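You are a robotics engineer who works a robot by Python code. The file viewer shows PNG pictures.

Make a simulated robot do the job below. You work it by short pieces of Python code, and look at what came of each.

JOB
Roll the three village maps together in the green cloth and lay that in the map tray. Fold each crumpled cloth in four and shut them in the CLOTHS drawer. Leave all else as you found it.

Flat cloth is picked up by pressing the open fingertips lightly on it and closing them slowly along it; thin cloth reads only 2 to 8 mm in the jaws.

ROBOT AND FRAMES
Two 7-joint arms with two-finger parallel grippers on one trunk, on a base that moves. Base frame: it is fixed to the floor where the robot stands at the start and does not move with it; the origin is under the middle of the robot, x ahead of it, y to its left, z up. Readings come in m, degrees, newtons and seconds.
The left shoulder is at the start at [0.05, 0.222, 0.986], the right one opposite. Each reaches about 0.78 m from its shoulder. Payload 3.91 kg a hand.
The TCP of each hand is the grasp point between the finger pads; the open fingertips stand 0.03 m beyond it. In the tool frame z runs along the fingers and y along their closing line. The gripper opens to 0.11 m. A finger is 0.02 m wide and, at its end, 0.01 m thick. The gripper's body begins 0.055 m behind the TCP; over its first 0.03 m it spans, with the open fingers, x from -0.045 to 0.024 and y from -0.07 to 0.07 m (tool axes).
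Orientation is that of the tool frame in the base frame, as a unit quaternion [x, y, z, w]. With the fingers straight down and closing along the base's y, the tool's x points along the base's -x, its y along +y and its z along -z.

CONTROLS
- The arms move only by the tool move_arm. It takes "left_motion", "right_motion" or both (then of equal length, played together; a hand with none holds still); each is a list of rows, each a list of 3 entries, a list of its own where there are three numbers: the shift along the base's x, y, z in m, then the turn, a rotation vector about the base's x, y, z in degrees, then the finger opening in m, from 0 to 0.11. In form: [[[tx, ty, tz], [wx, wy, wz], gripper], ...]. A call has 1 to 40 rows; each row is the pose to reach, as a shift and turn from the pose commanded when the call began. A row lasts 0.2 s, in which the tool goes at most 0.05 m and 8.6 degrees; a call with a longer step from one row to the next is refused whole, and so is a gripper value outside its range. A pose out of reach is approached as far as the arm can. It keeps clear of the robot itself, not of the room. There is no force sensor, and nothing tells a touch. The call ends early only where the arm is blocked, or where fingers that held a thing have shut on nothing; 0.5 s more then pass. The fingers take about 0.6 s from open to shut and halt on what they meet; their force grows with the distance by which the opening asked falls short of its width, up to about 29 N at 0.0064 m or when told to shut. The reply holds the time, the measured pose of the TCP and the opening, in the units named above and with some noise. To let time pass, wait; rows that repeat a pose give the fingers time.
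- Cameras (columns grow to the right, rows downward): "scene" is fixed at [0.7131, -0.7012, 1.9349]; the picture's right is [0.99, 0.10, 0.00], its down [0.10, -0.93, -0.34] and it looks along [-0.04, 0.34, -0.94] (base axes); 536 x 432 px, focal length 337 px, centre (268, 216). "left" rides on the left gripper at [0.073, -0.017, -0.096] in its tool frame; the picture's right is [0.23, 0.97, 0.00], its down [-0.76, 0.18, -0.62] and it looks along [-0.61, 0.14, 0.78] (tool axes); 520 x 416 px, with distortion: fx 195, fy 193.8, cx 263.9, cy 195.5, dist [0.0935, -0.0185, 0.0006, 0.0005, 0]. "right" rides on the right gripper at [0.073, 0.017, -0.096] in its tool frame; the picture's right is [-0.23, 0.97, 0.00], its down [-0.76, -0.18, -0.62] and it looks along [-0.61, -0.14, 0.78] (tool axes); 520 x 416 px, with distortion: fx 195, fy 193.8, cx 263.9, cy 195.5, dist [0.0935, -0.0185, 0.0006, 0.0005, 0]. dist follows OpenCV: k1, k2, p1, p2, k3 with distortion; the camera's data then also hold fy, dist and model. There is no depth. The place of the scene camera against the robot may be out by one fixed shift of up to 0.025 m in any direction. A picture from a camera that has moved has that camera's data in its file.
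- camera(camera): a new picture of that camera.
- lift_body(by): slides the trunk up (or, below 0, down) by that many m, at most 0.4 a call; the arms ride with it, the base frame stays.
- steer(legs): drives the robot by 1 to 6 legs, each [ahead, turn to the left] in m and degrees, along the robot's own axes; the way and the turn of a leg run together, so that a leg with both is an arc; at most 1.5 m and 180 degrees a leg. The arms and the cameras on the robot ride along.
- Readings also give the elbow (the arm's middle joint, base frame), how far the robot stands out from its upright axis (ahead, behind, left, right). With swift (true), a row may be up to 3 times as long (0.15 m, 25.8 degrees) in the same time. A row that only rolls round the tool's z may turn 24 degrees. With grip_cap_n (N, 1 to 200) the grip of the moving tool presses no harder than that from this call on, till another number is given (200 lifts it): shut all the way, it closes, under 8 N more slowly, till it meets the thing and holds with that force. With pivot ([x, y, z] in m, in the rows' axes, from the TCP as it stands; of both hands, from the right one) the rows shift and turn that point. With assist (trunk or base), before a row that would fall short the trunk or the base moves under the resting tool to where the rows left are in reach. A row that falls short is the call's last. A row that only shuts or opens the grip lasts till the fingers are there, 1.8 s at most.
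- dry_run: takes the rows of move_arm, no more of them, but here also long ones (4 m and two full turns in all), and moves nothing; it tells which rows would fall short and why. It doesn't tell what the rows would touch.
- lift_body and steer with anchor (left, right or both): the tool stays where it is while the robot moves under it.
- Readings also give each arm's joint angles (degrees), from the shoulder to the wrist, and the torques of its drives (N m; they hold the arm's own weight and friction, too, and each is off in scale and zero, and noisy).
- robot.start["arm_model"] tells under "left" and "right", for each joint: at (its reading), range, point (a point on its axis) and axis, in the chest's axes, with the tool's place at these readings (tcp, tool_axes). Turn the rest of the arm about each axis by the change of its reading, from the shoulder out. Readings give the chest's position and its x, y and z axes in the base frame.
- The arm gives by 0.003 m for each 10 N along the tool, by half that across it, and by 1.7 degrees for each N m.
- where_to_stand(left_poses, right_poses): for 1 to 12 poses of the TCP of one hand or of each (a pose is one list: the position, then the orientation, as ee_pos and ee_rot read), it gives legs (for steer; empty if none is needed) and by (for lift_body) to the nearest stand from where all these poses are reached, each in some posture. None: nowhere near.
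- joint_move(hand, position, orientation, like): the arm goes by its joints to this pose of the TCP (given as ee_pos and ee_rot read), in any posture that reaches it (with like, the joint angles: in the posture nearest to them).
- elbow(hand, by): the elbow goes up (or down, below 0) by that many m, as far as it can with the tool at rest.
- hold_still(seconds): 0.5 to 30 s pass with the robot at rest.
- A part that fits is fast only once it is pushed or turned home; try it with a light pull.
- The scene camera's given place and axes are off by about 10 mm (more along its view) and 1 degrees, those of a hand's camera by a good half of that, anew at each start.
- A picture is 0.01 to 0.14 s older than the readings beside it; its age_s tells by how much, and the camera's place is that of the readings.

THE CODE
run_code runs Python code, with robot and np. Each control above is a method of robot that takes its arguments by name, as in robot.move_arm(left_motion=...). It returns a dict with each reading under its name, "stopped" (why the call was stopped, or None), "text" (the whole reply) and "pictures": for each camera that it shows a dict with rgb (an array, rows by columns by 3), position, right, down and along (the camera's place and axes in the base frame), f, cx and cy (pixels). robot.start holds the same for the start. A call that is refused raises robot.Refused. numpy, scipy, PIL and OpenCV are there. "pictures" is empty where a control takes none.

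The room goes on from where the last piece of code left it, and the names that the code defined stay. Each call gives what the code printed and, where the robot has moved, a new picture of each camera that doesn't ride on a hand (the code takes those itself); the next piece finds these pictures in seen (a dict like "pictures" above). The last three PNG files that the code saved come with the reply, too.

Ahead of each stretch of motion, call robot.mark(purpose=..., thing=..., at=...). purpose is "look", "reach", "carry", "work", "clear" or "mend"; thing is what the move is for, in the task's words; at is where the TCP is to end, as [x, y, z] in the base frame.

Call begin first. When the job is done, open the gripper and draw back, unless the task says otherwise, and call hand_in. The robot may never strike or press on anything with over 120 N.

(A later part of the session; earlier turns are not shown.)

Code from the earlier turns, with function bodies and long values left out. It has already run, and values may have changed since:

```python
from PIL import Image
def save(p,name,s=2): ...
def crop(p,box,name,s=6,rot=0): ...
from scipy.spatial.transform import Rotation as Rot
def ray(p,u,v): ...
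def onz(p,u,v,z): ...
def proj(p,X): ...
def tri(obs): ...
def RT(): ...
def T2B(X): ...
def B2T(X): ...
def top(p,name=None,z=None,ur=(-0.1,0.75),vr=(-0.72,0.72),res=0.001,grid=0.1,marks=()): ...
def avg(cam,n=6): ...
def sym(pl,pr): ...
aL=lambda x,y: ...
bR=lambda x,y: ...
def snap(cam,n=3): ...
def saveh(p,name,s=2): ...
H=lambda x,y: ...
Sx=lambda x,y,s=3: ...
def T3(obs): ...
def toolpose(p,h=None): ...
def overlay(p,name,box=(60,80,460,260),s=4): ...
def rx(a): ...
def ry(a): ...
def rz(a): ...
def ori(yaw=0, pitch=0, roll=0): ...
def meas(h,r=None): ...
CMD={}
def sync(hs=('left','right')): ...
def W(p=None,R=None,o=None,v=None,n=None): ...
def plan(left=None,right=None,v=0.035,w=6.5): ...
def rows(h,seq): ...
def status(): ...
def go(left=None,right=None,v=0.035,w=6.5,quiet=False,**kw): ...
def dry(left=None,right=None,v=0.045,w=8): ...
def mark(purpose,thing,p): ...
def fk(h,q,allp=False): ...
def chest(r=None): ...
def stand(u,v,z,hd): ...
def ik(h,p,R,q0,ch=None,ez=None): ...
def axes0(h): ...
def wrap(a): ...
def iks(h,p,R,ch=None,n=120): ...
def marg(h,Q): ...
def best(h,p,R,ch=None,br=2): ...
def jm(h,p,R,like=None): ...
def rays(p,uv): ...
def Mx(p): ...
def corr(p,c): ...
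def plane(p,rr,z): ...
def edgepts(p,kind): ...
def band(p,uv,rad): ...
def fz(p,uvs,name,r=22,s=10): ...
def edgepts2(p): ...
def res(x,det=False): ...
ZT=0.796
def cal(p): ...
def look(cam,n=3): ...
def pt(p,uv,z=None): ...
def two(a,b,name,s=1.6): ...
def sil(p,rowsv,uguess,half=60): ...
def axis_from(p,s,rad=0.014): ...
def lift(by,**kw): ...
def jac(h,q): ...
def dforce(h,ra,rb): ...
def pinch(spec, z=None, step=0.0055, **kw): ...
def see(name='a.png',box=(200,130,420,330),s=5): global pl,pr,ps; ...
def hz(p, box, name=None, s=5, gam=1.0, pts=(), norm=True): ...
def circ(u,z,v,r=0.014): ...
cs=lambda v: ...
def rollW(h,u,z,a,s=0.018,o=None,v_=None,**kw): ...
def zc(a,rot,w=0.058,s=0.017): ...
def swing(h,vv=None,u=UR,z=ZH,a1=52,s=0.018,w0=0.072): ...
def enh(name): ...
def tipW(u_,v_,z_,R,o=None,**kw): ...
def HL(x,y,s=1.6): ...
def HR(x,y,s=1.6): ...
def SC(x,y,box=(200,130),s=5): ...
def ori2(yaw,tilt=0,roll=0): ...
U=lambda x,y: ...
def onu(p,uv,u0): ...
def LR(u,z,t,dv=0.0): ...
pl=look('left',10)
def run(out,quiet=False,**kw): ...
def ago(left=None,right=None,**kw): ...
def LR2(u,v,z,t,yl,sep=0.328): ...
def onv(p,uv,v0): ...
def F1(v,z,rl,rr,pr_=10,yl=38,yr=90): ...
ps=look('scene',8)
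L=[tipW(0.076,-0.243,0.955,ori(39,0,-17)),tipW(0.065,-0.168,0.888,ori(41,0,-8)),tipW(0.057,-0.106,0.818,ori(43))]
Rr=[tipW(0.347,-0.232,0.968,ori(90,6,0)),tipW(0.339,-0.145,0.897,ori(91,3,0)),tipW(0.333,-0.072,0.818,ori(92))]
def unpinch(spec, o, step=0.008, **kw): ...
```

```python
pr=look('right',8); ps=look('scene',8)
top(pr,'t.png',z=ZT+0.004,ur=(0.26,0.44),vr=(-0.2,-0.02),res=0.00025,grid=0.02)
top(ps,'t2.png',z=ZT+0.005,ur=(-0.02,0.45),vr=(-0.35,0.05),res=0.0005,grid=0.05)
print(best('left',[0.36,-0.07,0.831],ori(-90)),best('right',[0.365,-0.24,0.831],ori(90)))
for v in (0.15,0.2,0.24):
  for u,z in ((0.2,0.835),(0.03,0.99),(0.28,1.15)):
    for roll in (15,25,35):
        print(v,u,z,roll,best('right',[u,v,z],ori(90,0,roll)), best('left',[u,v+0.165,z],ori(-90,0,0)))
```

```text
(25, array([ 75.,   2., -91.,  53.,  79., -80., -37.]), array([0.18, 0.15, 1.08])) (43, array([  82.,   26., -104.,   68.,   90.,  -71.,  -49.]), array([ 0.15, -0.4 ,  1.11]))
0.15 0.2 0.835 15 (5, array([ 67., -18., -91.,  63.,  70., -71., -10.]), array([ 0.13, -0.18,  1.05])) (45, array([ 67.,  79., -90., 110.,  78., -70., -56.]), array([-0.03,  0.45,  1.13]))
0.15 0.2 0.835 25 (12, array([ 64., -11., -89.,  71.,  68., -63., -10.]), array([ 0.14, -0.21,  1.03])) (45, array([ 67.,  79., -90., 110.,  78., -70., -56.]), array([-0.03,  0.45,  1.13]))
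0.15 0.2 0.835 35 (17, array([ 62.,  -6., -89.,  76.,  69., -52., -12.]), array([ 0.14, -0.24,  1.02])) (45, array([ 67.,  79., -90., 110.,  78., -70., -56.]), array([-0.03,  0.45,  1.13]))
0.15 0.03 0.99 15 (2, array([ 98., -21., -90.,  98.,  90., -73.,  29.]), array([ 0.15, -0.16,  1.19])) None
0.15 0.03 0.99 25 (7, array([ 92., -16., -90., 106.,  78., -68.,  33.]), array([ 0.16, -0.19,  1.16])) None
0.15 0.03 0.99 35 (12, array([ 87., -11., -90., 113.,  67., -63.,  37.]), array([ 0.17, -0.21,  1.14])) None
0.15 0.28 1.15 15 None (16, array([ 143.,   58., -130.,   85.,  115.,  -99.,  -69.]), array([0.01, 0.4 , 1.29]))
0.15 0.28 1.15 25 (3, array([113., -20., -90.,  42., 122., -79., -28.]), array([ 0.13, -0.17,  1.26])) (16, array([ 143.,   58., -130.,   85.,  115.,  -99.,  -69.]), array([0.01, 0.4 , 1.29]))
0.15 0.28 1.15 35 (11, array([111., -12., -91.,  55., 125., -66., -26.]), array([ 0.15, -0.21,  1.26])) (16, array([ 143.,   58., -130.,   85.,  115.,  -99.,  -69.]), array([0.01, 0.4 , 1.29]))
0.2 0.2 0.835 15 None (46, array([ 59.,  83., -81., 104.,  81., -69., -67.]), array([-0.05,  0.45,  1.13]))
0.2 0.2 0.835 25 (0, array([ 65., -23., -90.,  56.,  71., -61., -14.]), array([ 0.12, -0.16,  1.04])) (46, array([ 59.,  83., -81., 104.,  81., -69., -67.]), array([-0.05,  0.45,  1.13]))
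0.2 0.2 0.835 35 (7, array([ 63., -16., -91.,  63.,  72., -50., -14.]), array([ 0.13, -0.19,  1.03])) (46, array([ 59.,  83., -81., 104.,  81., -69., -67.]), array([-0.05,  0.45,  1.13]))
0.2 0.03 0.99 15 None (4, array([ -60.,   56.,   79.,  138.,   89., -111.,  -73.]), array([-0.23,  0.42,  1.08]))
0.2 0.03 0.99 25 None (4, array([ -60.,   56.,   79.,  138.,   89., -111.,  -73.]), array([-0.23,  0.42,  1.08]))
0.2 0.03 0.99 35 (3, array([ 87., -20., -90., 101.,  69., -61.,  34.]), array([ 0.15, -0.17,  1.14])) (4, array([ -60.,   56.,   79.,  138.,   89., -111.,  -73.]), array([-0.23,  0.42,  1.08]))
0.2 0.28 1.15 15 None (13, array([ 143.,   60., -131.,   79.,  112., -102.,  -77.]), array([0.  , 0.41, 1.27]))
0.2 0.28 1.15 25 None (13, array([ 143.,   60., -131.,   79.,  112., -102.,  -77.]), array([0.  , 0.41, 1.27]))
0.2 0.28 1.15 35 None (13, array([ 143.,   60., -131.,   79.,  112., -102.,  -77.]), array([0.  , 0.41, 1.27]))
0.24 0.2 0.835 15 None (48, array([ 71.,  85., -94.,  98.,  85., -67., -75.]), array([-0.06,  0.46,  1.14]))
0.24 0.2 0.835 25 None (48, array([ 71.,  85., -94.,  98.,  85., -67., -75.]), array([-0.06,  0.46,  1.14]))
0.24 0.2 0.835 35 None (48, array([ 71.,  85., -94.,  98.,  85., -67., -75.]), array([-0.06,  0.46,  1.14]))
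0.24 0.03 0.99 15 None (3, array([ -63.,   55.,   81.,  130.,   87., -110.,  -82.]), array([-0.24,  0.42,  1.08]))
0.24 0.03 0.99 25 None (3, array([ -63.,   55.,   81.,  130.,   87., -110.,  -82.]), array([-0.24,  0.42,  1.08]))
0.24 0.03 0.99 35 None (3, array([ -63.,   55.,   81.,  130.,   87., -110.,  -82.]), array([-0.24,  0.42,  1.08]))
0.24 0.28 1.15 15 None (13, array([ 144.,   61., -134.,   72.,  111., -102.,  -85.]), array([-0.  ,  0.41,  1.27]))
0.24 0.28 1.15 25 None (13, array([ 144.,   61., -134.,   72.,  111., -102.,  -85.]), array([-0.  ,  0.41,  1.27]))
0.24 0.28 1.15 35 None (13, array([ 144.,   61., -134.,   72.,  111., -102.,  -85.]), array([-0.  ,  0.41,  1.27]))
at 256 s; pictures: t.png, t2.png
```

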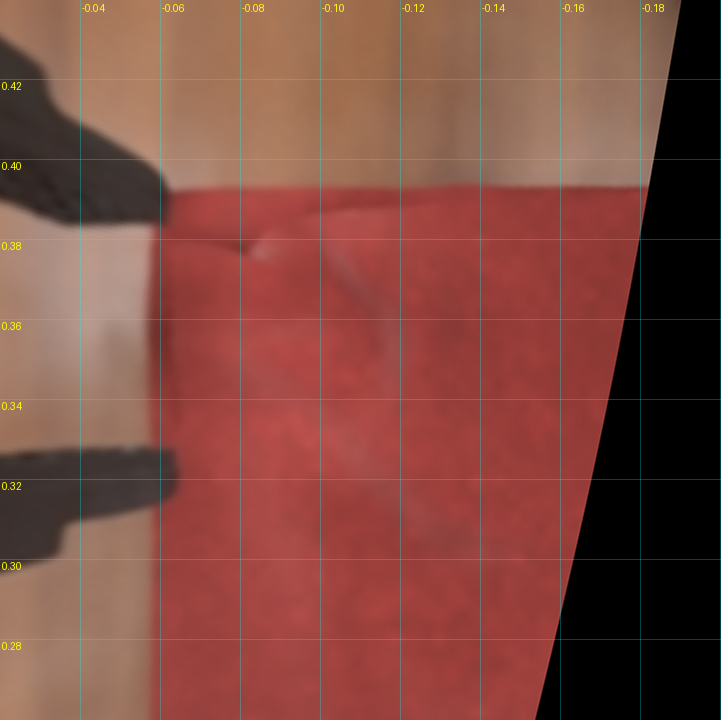

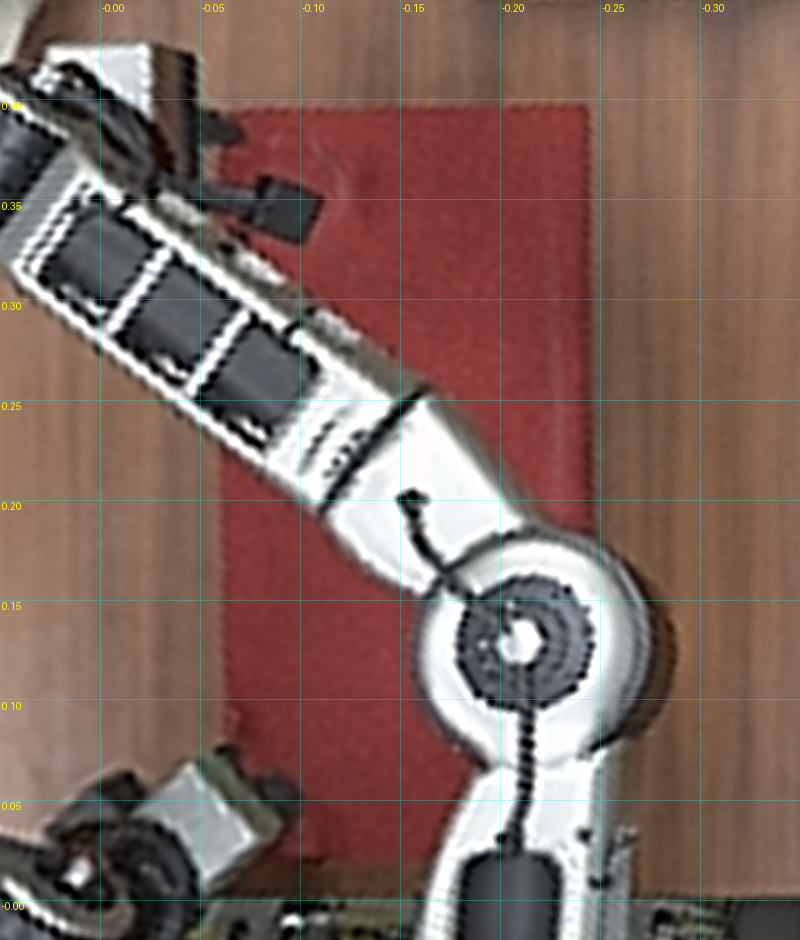

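```python
mark('reach','far end of the half-folded red cloth',[0.356,-0.066,0.832])
L=[tipW(0.17,-0.04,0.875,ori(-20),0.04),tipW(0.356,-0.066,0.828,ori(-90),0.04)]
Rr=[tipW(0.358,-0.19,0.86,ori(91),0.04),tipW(0.36,-0.235,0.828,ori(90),0.04)]
ago(left=L,right=Rr,v=0.04,w=7.8)
pl=look('left',5); pr=look('right',5)
a=top(pl,'t.png',z=ZT+0.004,ur=(0.28,0.44),vr=(-0.16,0.0),res=0.00025,grid=0.02,marks=[(0.356,-0.066)])
b=top(pr,'t2.png',z=ZT+0.006,ur=(0.28,0.44),vr=(-0.30,-0.14),res=0.00025,grid=0.02,marks=[(0.36,-0.235)])
two(pl,pr,'a.png')
```

```text
20 rows; every row is in reach
left [ 0.3555 -0.0663  0.8587] err mm [-0.5 -0.3  0.7] deg 0.4 open 0.0396 q [88.3, 2.8, -111.1, 58.5, 100.2, -71.0, -34.4] el [0.19 0.15 1.14]
right [ 0.3605 -0.2348  0.8575] err mm [ 0.5  0.2 -0.5] deg 0.2 open 0.0403 q [75.4, 28.1, -86.5, 71.8, 78.5, -82.8, -47.6] el [ 0.14 -0.41  1.09]
t 260.5 stopped None chest [-0.1675 -0.0585  1.1552]
at 260 s; pictures: scene, t.png, t2.png, a.png
```

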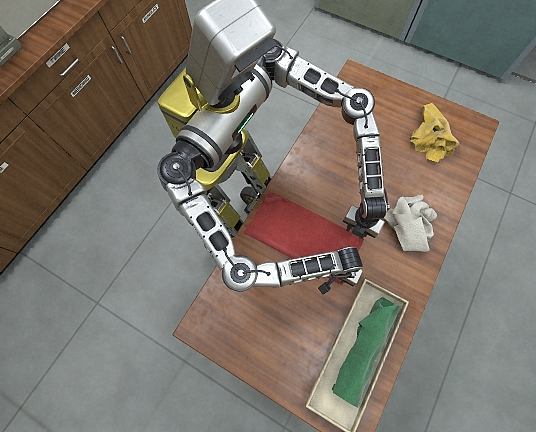

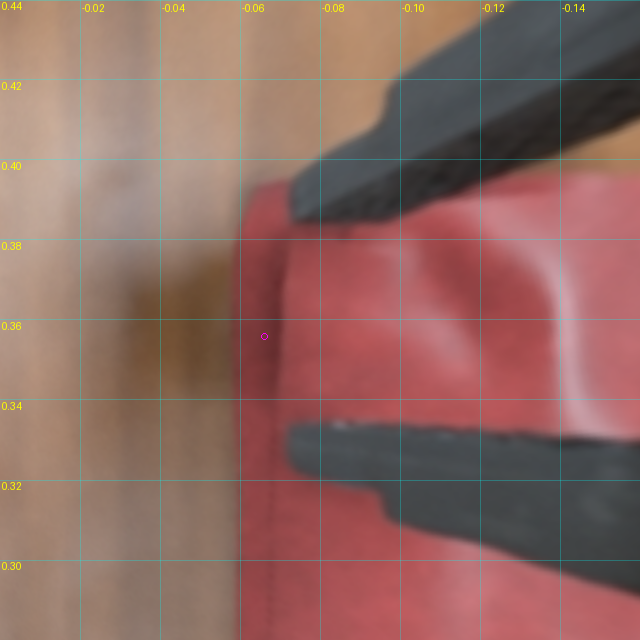

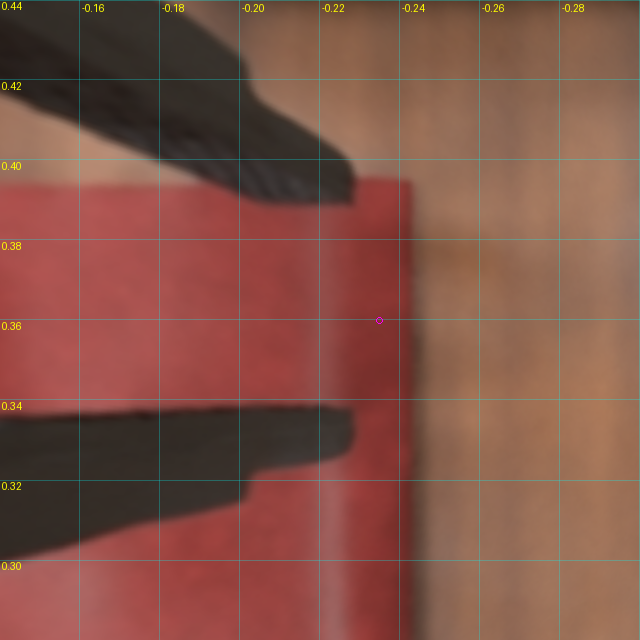

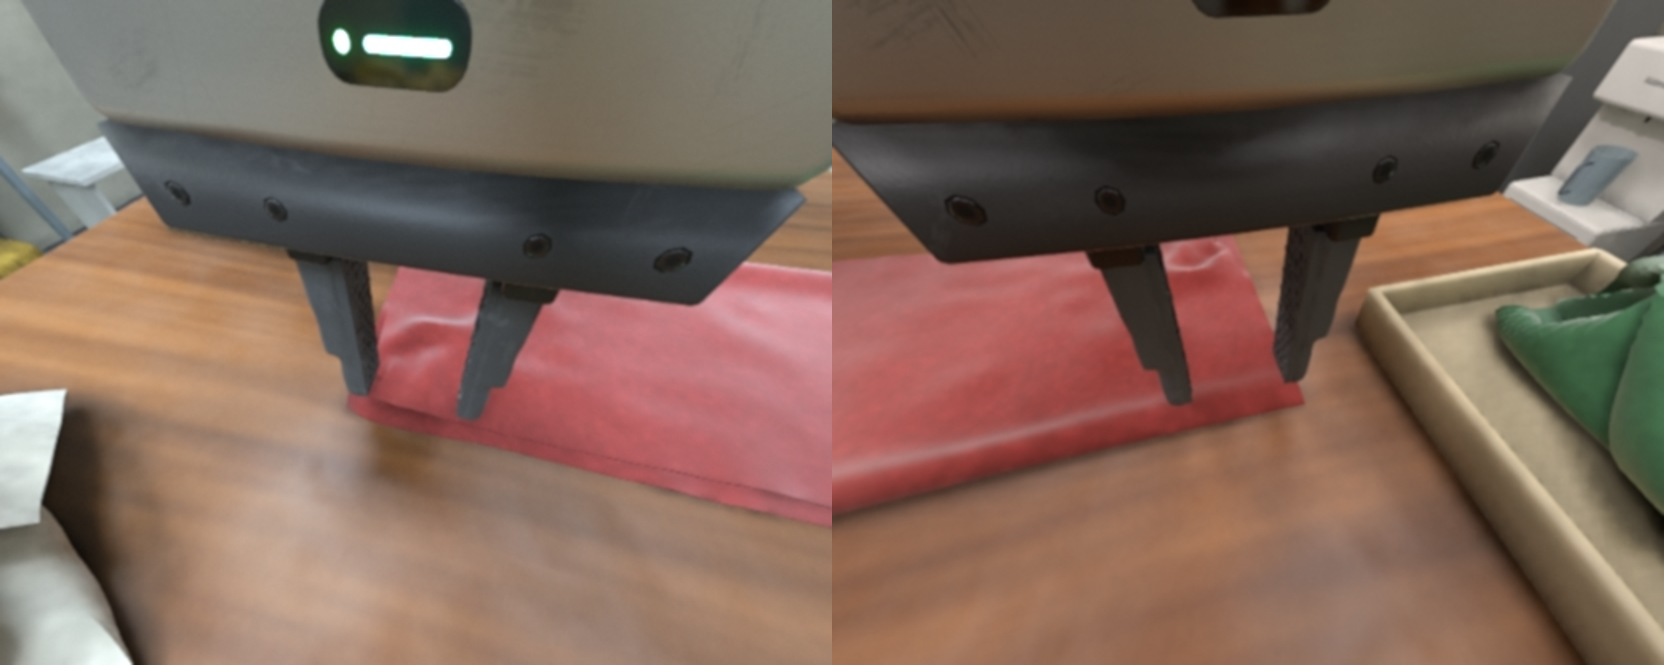

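```python
status()
go(left=[tipW(0.356,-0.068,0.813,ori(-90),0.04),tipW(0.356,-0.068,0.8000,ori(-90),0.04,v=0.012)],right=[tipW(0.358,-0.234,0.813,ori(90),0.04),tipW(0.358,-0.234,0.8010,ori(90),0.04,v=0.012)],quiet=True)
mark('work','red cloth, second fold',CMD['left'][0])
pinch({'left':0,'right':0},step=0.005)
go(left=[W(CMD['left'][0]+[-0.02,0,0.05])],right=[W(CMD['right'][0]+[-0.02,0,0.05])],v=0.028)
see(box=(230,130,450,330),s=4)
```

```text
left [ 0.3555 -0.0663  0.8587] err mm [-0.5 -0.3  0.7] deg 0.4 open 0.0396 q [88.3, 2.8, -111.1, 58.5, 100.2, -71.0, -34.4] el [0.19 0.15 1.14]
right [ 0.3605 -0.2348  0.8575] err mm [ 0.5  0.2 -0.5] deg 0.2 open 0.0403 q [75.4, 28.1, -86.5, 71.8, 78.5, -82.8, -47.6] el [ 0.14 -0.41  1.09]
t 260.5 stopped None chest [-0.1675 -0.0585  1.1552]
left [ 0.3553 -0.0681  0.8321] err mm [-0.7 -0.1  2.1] deg 0.5 open 0.0024 q [85.7, 1.3, -113.4, 55.6, 100.3, -67.8, -35.3] el [0.18 0.14 1.12]
right [ 0.3577 -0.2339  0.8315] err mm [-0.3  0.1  0.5] deg 0.1 open 0.0034 q [72.8, 27.1, -87.2, 69.8, 77.4, -80.1, -48.2] el [ 0.13 -0.41  1.08]
t 269.3 stopped None chest [-0.168  -0.0584  1.1557]
left [ 0.3362 -0.0674  0.8805] err mm [0.2 0.6 0.5] deg 0.4 open 0.0022 q [91.9, 5.8, -111.0, 67.5, 100.2, -71.2, -28.7] el [0.19 0.17 1.16]
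right [ 0.3384 -0.2339  0.8811] err mm [0.4 0.1 0.1] deg 0.1 open 0.0034 q [76.4, 31.9, -85.0, 80.6, 79.0, -86.1, -43.0] el [ 0.13 -0.43  1.1 ]
t 270.2 stopped None chest [-0.1674 -0.0584  1.1556]
at 270 s; pictures: scene, a.png, s.png
```

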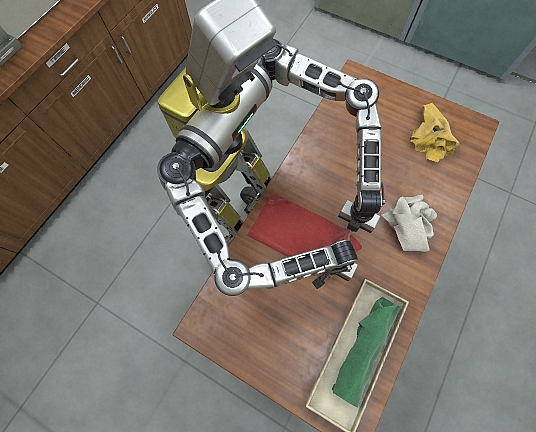

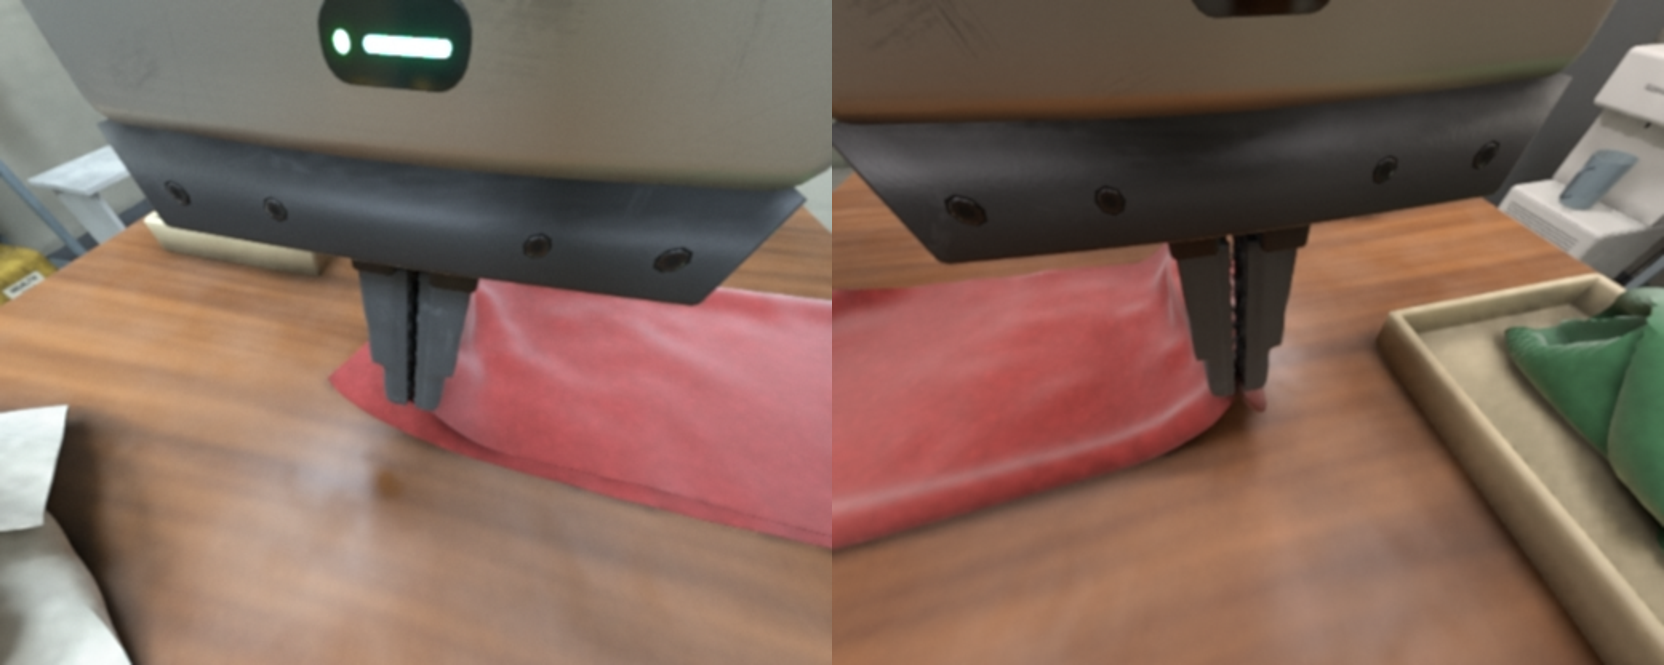

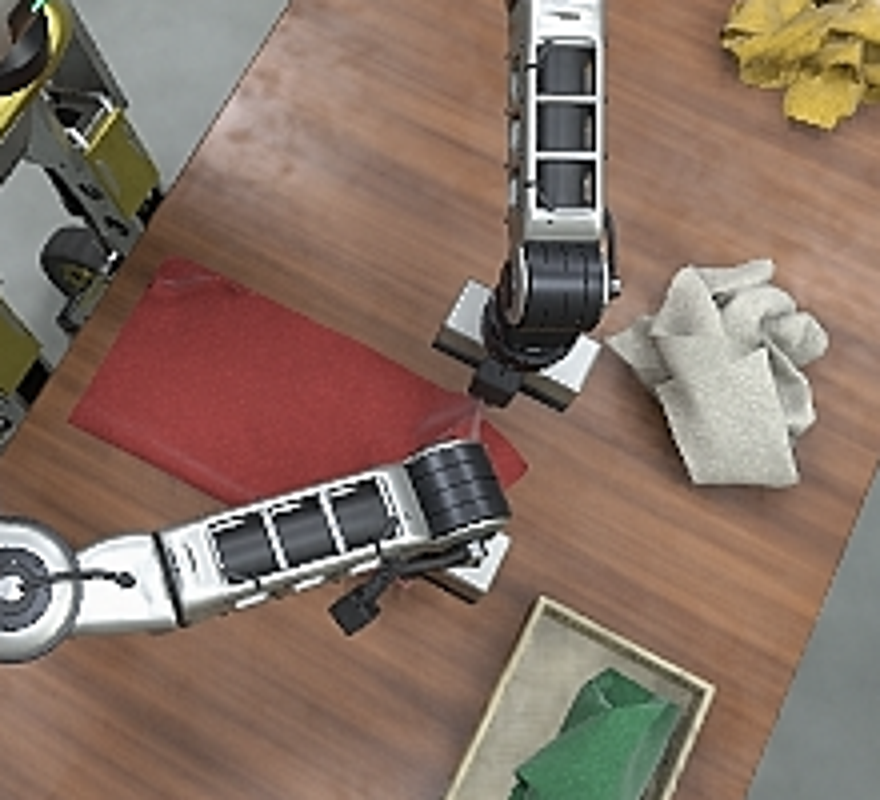

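```python
mark('mend','far end of the half-folded red cloth',[0.358,-0.068,0.835])
go(left=[tipW(0.336,-0.068,0.806,ori(-90,-1),v=0.025)],right=[tipW(0.352,-0.234,0.806,ori(90),v=0.025)],quiet=True)
unpinch({'left':-1},{'left':0.044},step=0.016)
pl=look('left',6)
hz(pl,(170,170,370,330),'h.png',s=5)
top(pl,'t.png',z=ZT+0.004,ur=(0.28,0.44),vr=(-0.16,0.0),res=0.00025,grid=0.02)
```

```text
left [ 0.356  -0.0676  0.8356] err mm [-1.   0.4 -0. ] deg 0.1 open 0.0442 q [85.6, 0.8, -112.7, 54.3, 100.8, -69.6, -36.1] el [0.19 0.14 1.13]
right [ 0.3522 -0.234   0.8357] err mm [ 0.2 -0.  -0.3] deg 0.3 open 0.0034 q [73.7, 28.3, -88.3, 72.3, 78.1, -80.1, -46.7] el [ 0.13 -0.41  1.08]
t 272.2 stopped None chest [-0.1674 -0.0584  1.156 ]
at 272 s; pictures: scene, h.png, t.png
```

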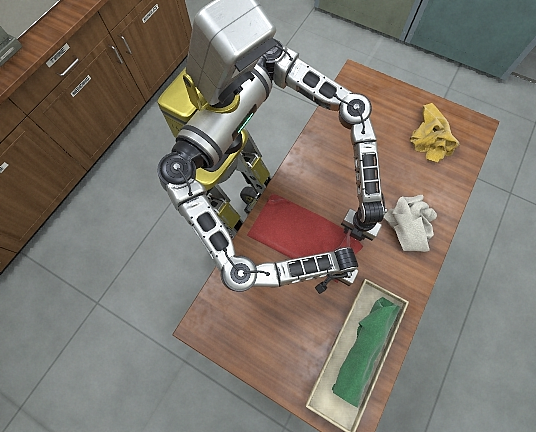

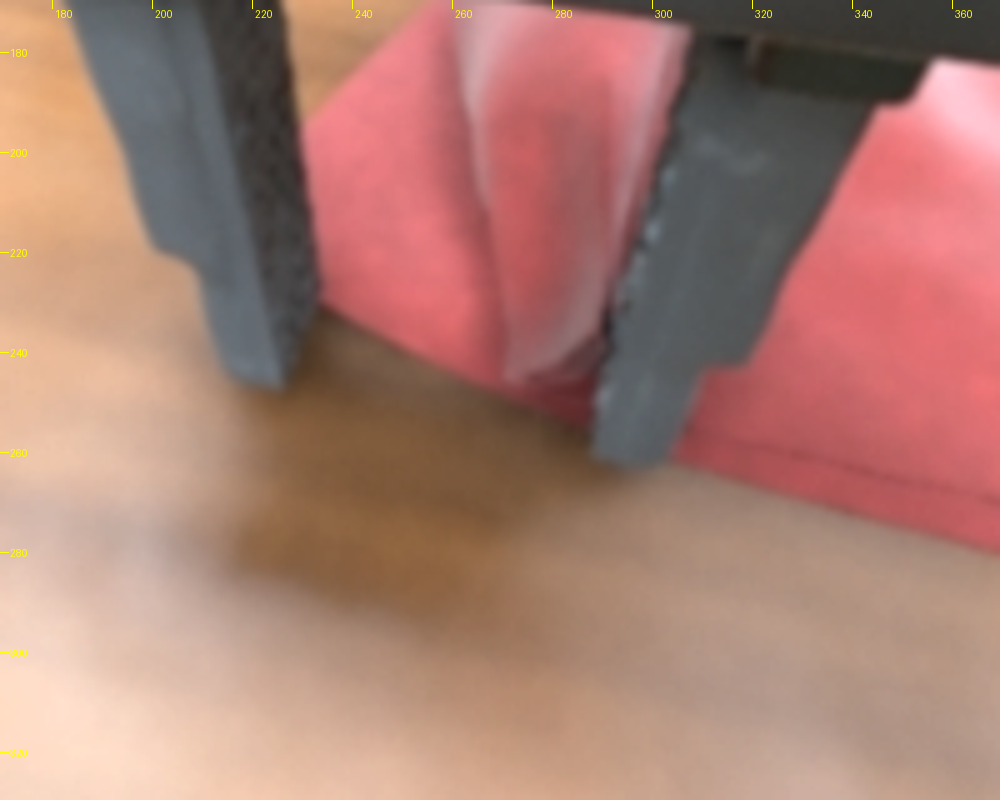

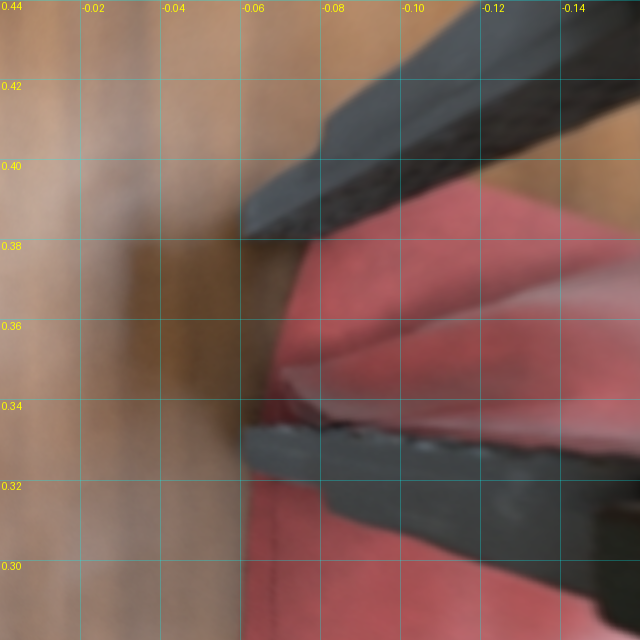

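```python
R=ori2(-104,0,0); R=Rot.from_rotvec(np.radians(1.0)*np.array([0.242,0.970,0])).as_matrix()@R
print(R[:,1])
go(left=[tipW(0.355,-0.080,0.809,R,0.044),tipW(0.355,-0.080,0.7999,R,0.044,v=0.01)],quiet=True)
pl=look('left',3); a=hz(pl,(170,170,350,330),s=4)
pinch({'left':-1},step=0.005)
go(left=[W(CMD['left'][0]+[-0.005,0.006,0.045],ori(-95))],right=[W(CMD['right'][0]+[-0.018,0,0.04])],v=0.028)
pl=look('left',3); Image.fromarray(np.hstack([a,hz(pl,(170,170,350,330),s=4)])).save('h.png')
see(box=(230,130,450,330),s=4)
```

```text
[ 0.9701 -0.2419 -0.0174]
left [ 0.3358 -0.0755  0.8319] err mm [-0.3 -0.2  1.7] deg 0.4 open 0.0026 q [86.1, 1.8, -113.3, 60.6, 98.9, -68.2, -44.6] el [0.19 0.14 1.13]
right [ 0.352  -0.2338  0.8358] err mm [ 0.   0.2 -0.2] deg 0.3 open 0.0034 q [73.7, 28.3, -88.3, 72.3, 78.1, -80.1, -46.8] el [ 0.13 -0.41  1.08]
t 275.3 stopped None chest [-0.1676 -0.0583  1.1562]
left [ 0.3308 -0.0694  0.8754] err mm [-0.3 -0.1  0.2] deg 0.1 open 0.0026 q [91.4, 5.7, -111.2, 68.4, 99.5, -70.9, -32.5] el [0.19 0.17 1.16]
right [ 0.3341 -0.234   0.8754] err mm [ 0.1  0.  -0.6] deg 0.1 open 0.0034 q [76.5, 32.4, -86.5, 81.5, 79.3, -84.7, -42.3] el [ 0.13 -0.43  1.1 ]
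t 276.1 stopped None chest [-0.1674 -0.0584  1.1561]
at 276 s; pictures: scene, h.png, a.png, s.png
```

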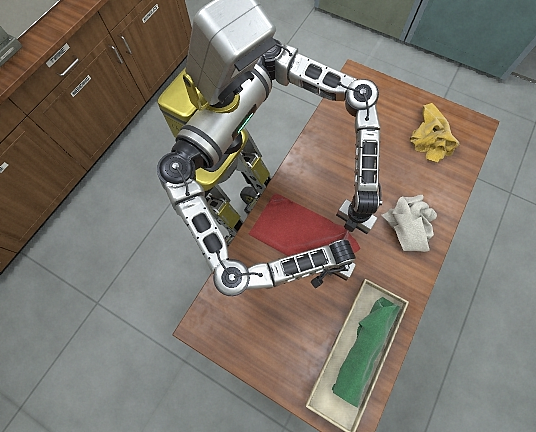

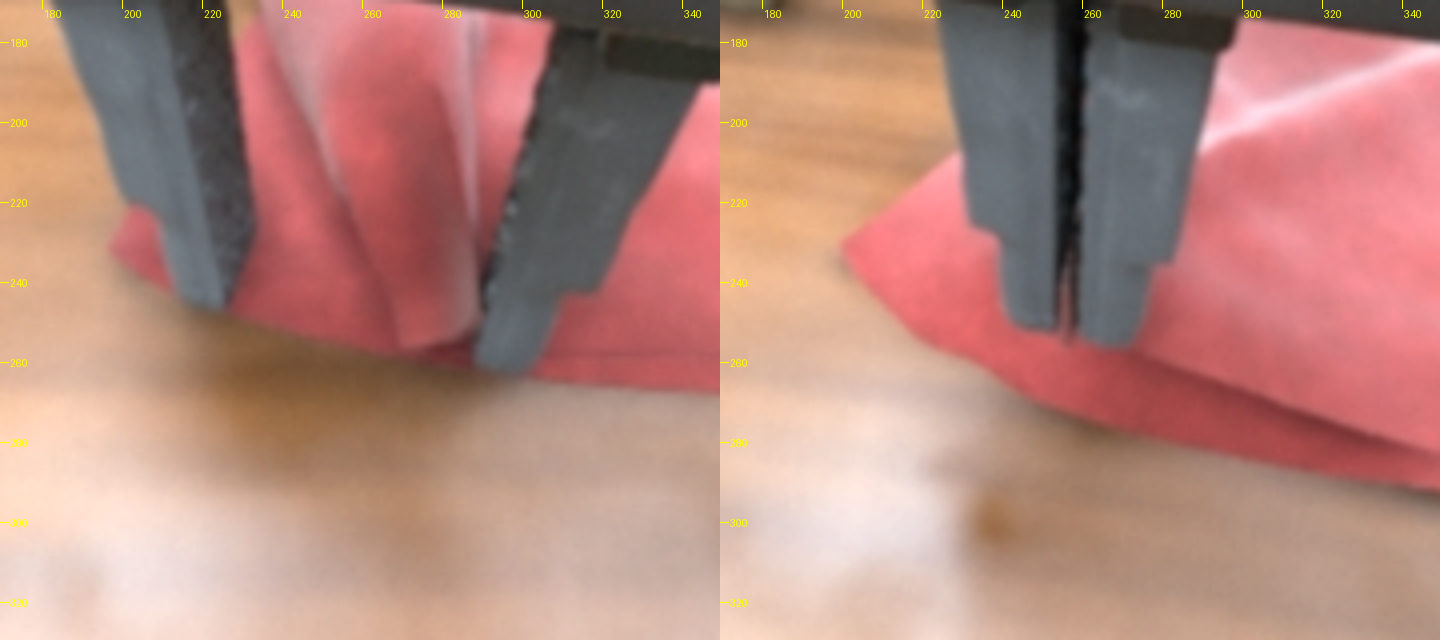

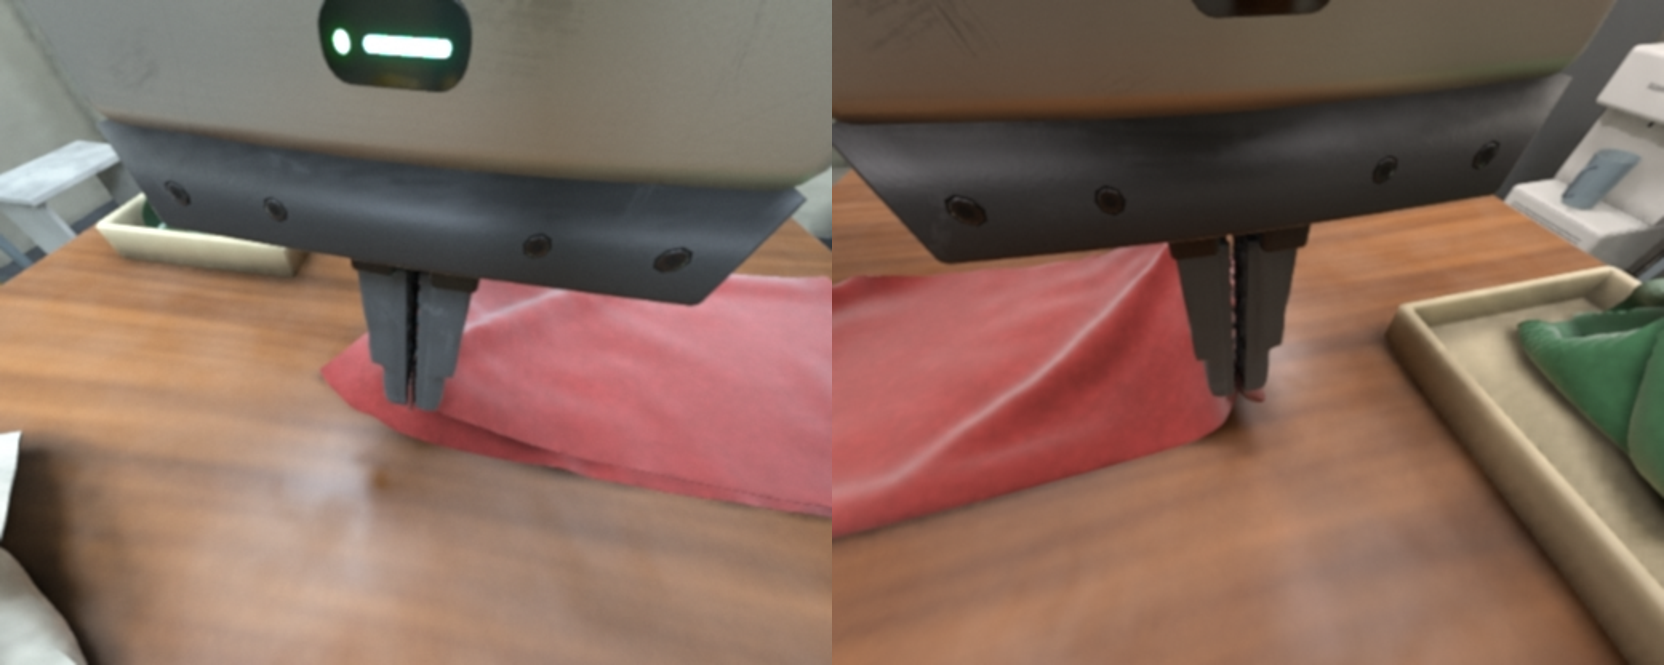

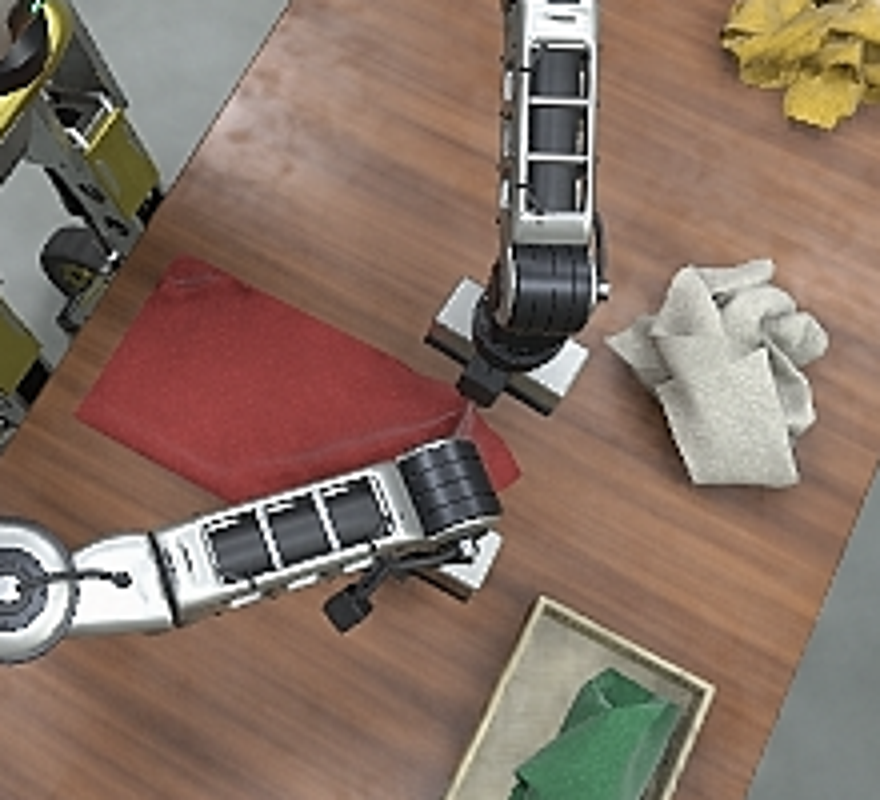

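```python
for q in ((200,231),(219,255),(250,270),(280,280),(340,290)): print(pt(pl,U(*q),ZT+0.003))
mark('mend','far end of the half-folded red cloth',[0.355,-0.08,0.835])
def tiltY(R_,deg):  # lowers the finger on the tool's +y side
    y=R_[:,1]; ax=np.cross([0,0,1.],y); ax/=np.linalg.norm(ax); return Rot.from_rotvec(np.radians(deg)*ax).as_matrix()@R_
R=tiltY(ori(-104),2.5); print(R[:,1])
go(left=[tipW(0.333,-0.073,0.807,R,v=0.025)],right=[tipW(0.35,-0.234,0.805,ori(90),v=0.025)],quiet=True)
unpinch({'left':-1},{'left':0.046},step=0.017)
pl=look('left',6)
hz(pl,(170,170,370,330),'h.png',s=5)
top(pl,'t.png',z=ZT+0.004,ur=(0.28,0.44),vr=(-0.16,0.0),res=0.00025,grid=0.02)
```

```text
[ 0.3989 -0.1037  0.799 ]
[ 0.3714 -0.0786  0.799 ]
[ 0.339  -0.0676  0.799 ]
[ 0.311  -0.0623  0.799 ]
[ 0.2601 -0.0619  0.799 ]
[ 0.9694 -0.2417 -0.0436]
left [ 0.3541 -0.0782  0.837 ] err mm [-1.   0.3  1. ] deg 0.2 open 0.0456 q [84.9, -1.9, -111.9, 50.2, 102.1, -72.2, -51.9] el [0.18 0.13 1.12]
right [ 0.3502 -0.2343  0.8345] err mm [ 0.2 -0.3 -0.5] deg 0.3 open 0.0034 q [73.2, 28.6, -87.7, 73.0, 77.6, -80.5, -46.5] el [ 0.13 -0.41  1.08]
t 278.0 stopped None chest [-0.1675 -0.0585  1.1548]
at 278 s; pictures: scene, h.png, t.png
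```

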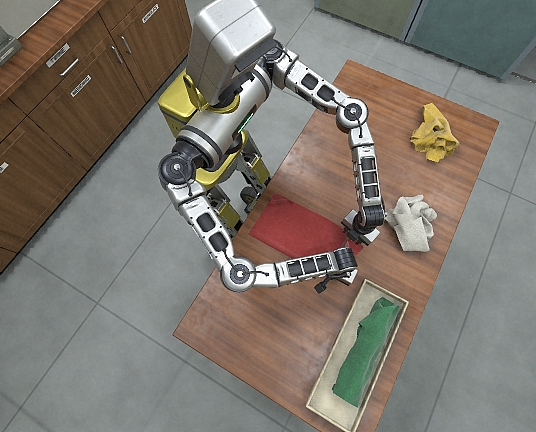

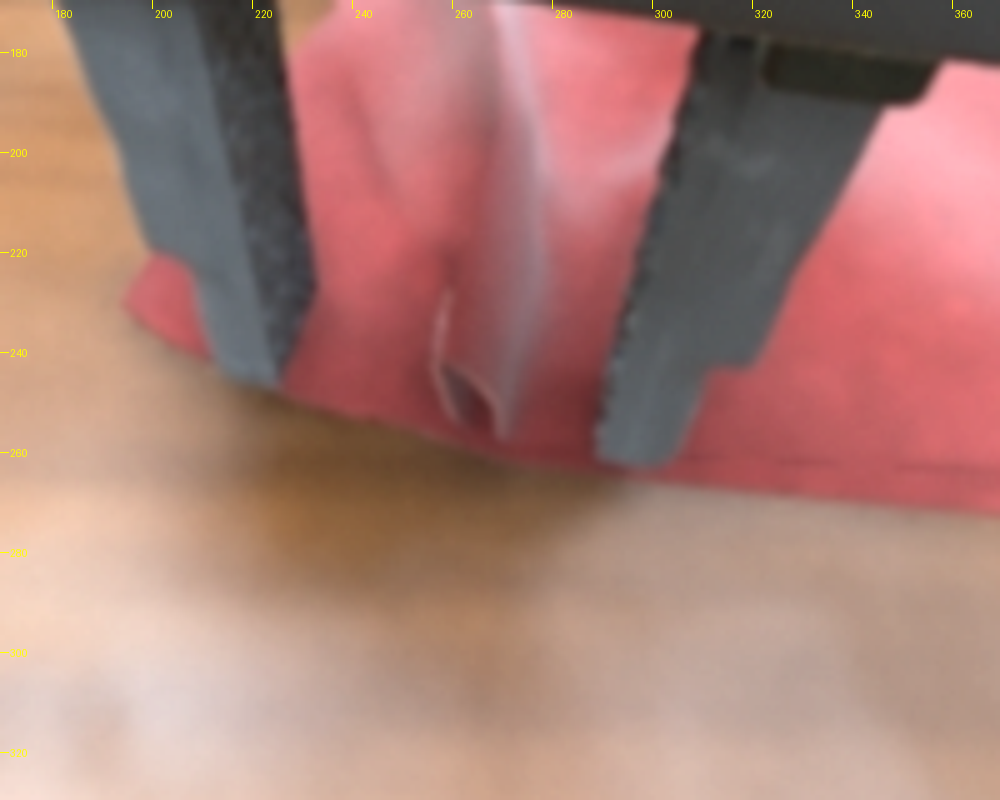

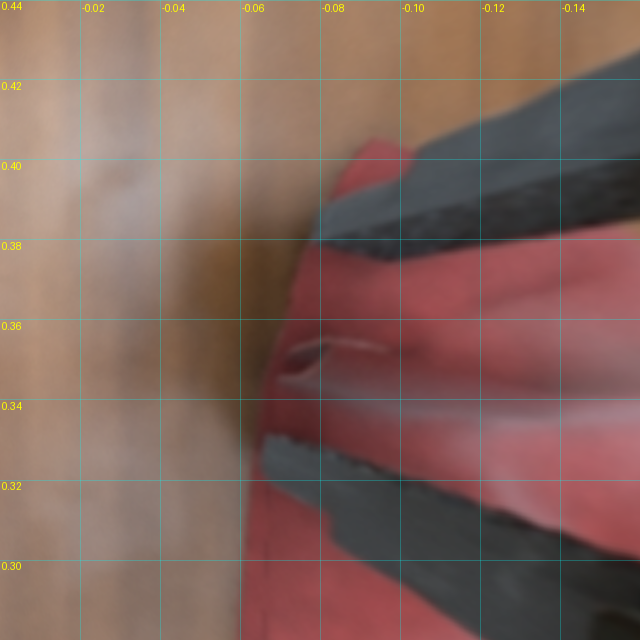

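```python
go(left=[tipW(0.356,-0.083,0.7998,R,0.046,v=0.008)])
def closeto(h,k,o1,step=0.005,**kw):
    p,R_,o=CMD[h]; n=int(np.ceil((o-o1)/step)); y=R_[:,1]*[1,1,0]
    return run({h:[(p+k*y*(o-a)/2,R_,float(a)) for a in np.linspace(o,o1,n+1)[1:]]},**kw)
closeto('left',-1,0.026)
pl=look('left',6)
hz(pl,(170,170,370,330),'h.png',s=5)
```

```text
left [ 0.3567 -0.0828  0.8326] err mm [-0.6  0.5  2.8] deg 0.2 open 0.0454 q [83.9, -3.5, -111.7, 47.3, 101.9, -72.1, -52.9] el [0.18 0.12 1.12]
right [ 0.3499 -0.2341  0.835 ] err mm [-0.1 -0.1 -0. ] deg 0.1 open 0.0034 q [73.2, 28.6, -87.7, 73.0, 77.6, -80.5, -46.5] el [ 0.13 -0.41  1.08]
t 278.6 stopped None chest [-0.1681 -0.0583  1.1549]
left [ 0.3477 -0.0811  0.832 ] err mm [ 0.1 -0.2  2.2] deg 0.7 open 0.0247 q [84.7, -1.2, -112.0, 52.9, 100.7, -70.7, -49.5] el [0.18 0.13 1.12]
right [ 0.35   -0.2342  0.8347] err mm [ 0.  -0.2 -0.3] deg 0.3 open 0.0034 q [73.2, 28.6, -87.7, 73.0, 77.6, -80.5, -46.5] el [ 0.13 -0.41  1.08]
t 279.7 stopped None chest [-0.1678 -0.0584  1.1548]
at 280 s; pictures: scene, h.png
```

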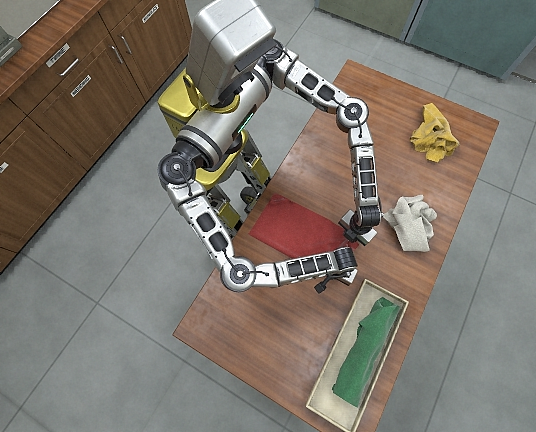

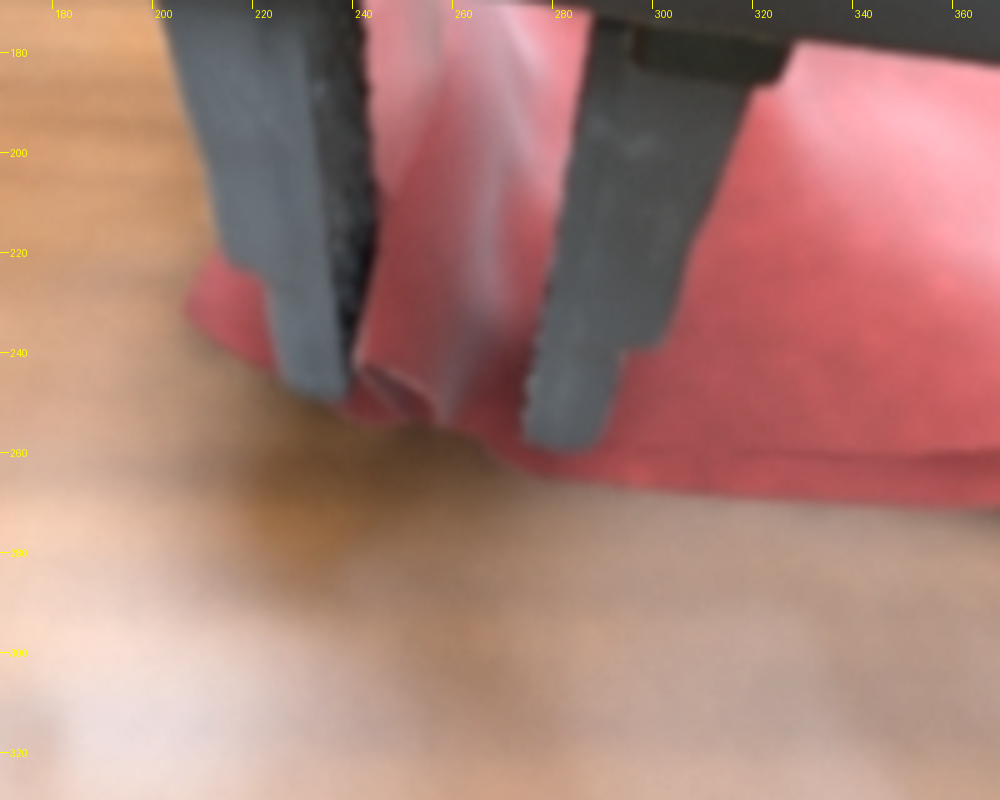

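```python
pinch({'left':-1},step=0.004)
pl=look('left',3); a=hz(pl,(170,170,350,330),s=4)
go(left=[W(CMD['left'][0]+[-0.005,0.008,0.04],ori(-97))],right=[W(CMD['right'][0]+[-0.015,0,0.035])],v=0.025)
pl=look('left',3); Image.fromarray(np.hstack([a,hz(pl,(170,170,350,330),s=4)])).save('h.png')
```

```text
left [ 0.3366 -0.0784  0.8319] err mm [-0.4 -0.2  1.6] deg 0.4 open 0.0024 q [85.4, 0.7, -112.2, 57.8, 99.9, -70.2, -46.6] el [0.18 0.14 1.12]
right [ 0.3501 -0.2341  0.8347] err mm [ 0.1 -0.1 -0.3] deg 0.3 open 0.0034 q [73.2, 28.6, -87.7, 73.0, 77.6, -80.5, -46.5] el [ 0.13 -0.41  1.08]
t 281.2 stopped None chest [-0.1677 -0.0584  1.1548]
left [ 0.3311 -0.0706  0.8702] err mm [-0.8 -0.3 -0.1] deg 0.4 open 0.0024 q [91.5, 5.1, -112.6, 67.9, 100.2, -69.6, -34.4] el [0.19 0.16 1.16]
right [ 0.3354 -0.2333  0.8701] err mm [0.4 0.7 0.1] deg 0.1 open 0.0034 q [75.8, 32.1, -86.3, 80.8, 78.8, -84.3, -42.6] el [ 0.13 -0.43  1.09]
t 282.1 stopped None chest [-0.1672 -0.0584  1.1562]
at 282 s; pictures: scene, h.png
```

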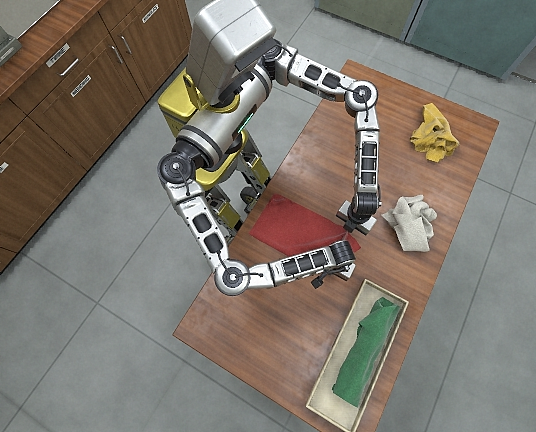

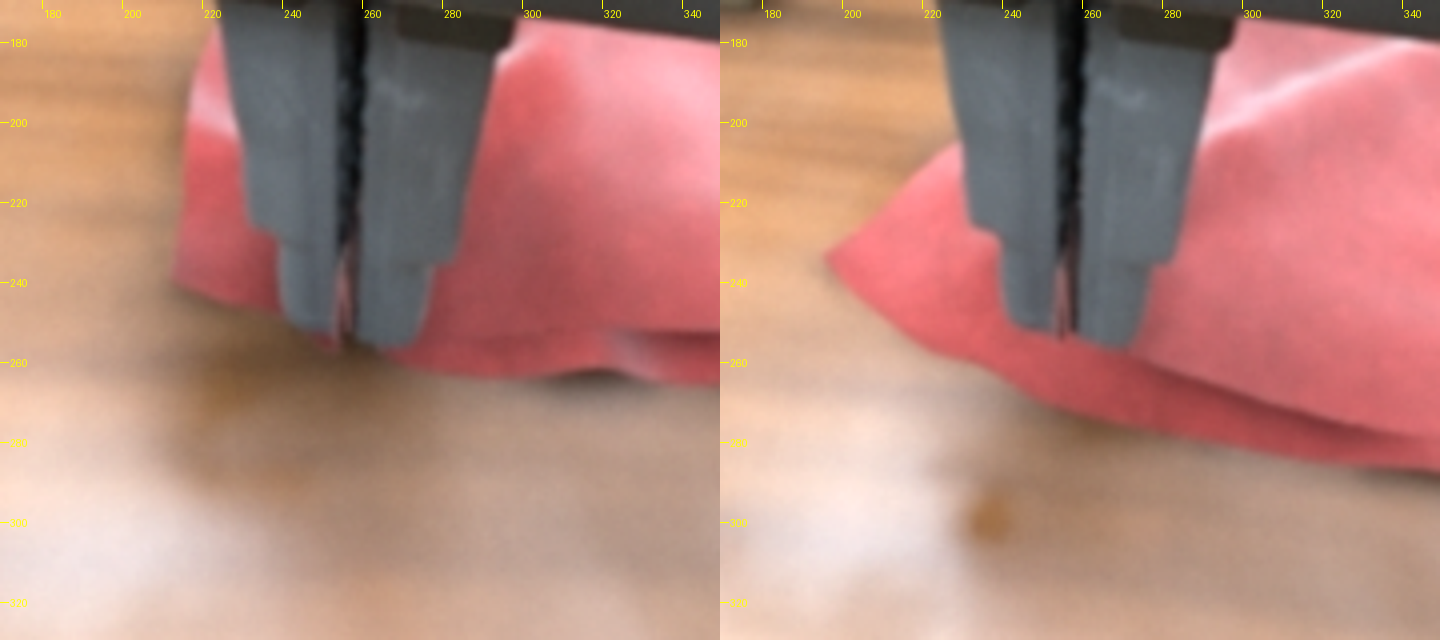

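```python
pl=look('left',6)
top(pl,'t.png',z=ZT+0.003,ur=(0.24,0.44),vr=(-0.18,0.0),res=0.00025,grid=0.02)
for q in ((196,234),(222,258),(252,272),(290,280),(340,286)): print(pt(pl,U(*q),ZT+0.003))
```

```text
[ 0.3996 -0.0998  0.799 ]
[ 0.3673 -0.0758  0.799 ]
[ 0.3376 -0.0653  0.799 ]
[ 0.304 -0.062  0.799]
[ 0.2626 -0.0622  0.799 ]
at 282 s; pictures: t.png
```

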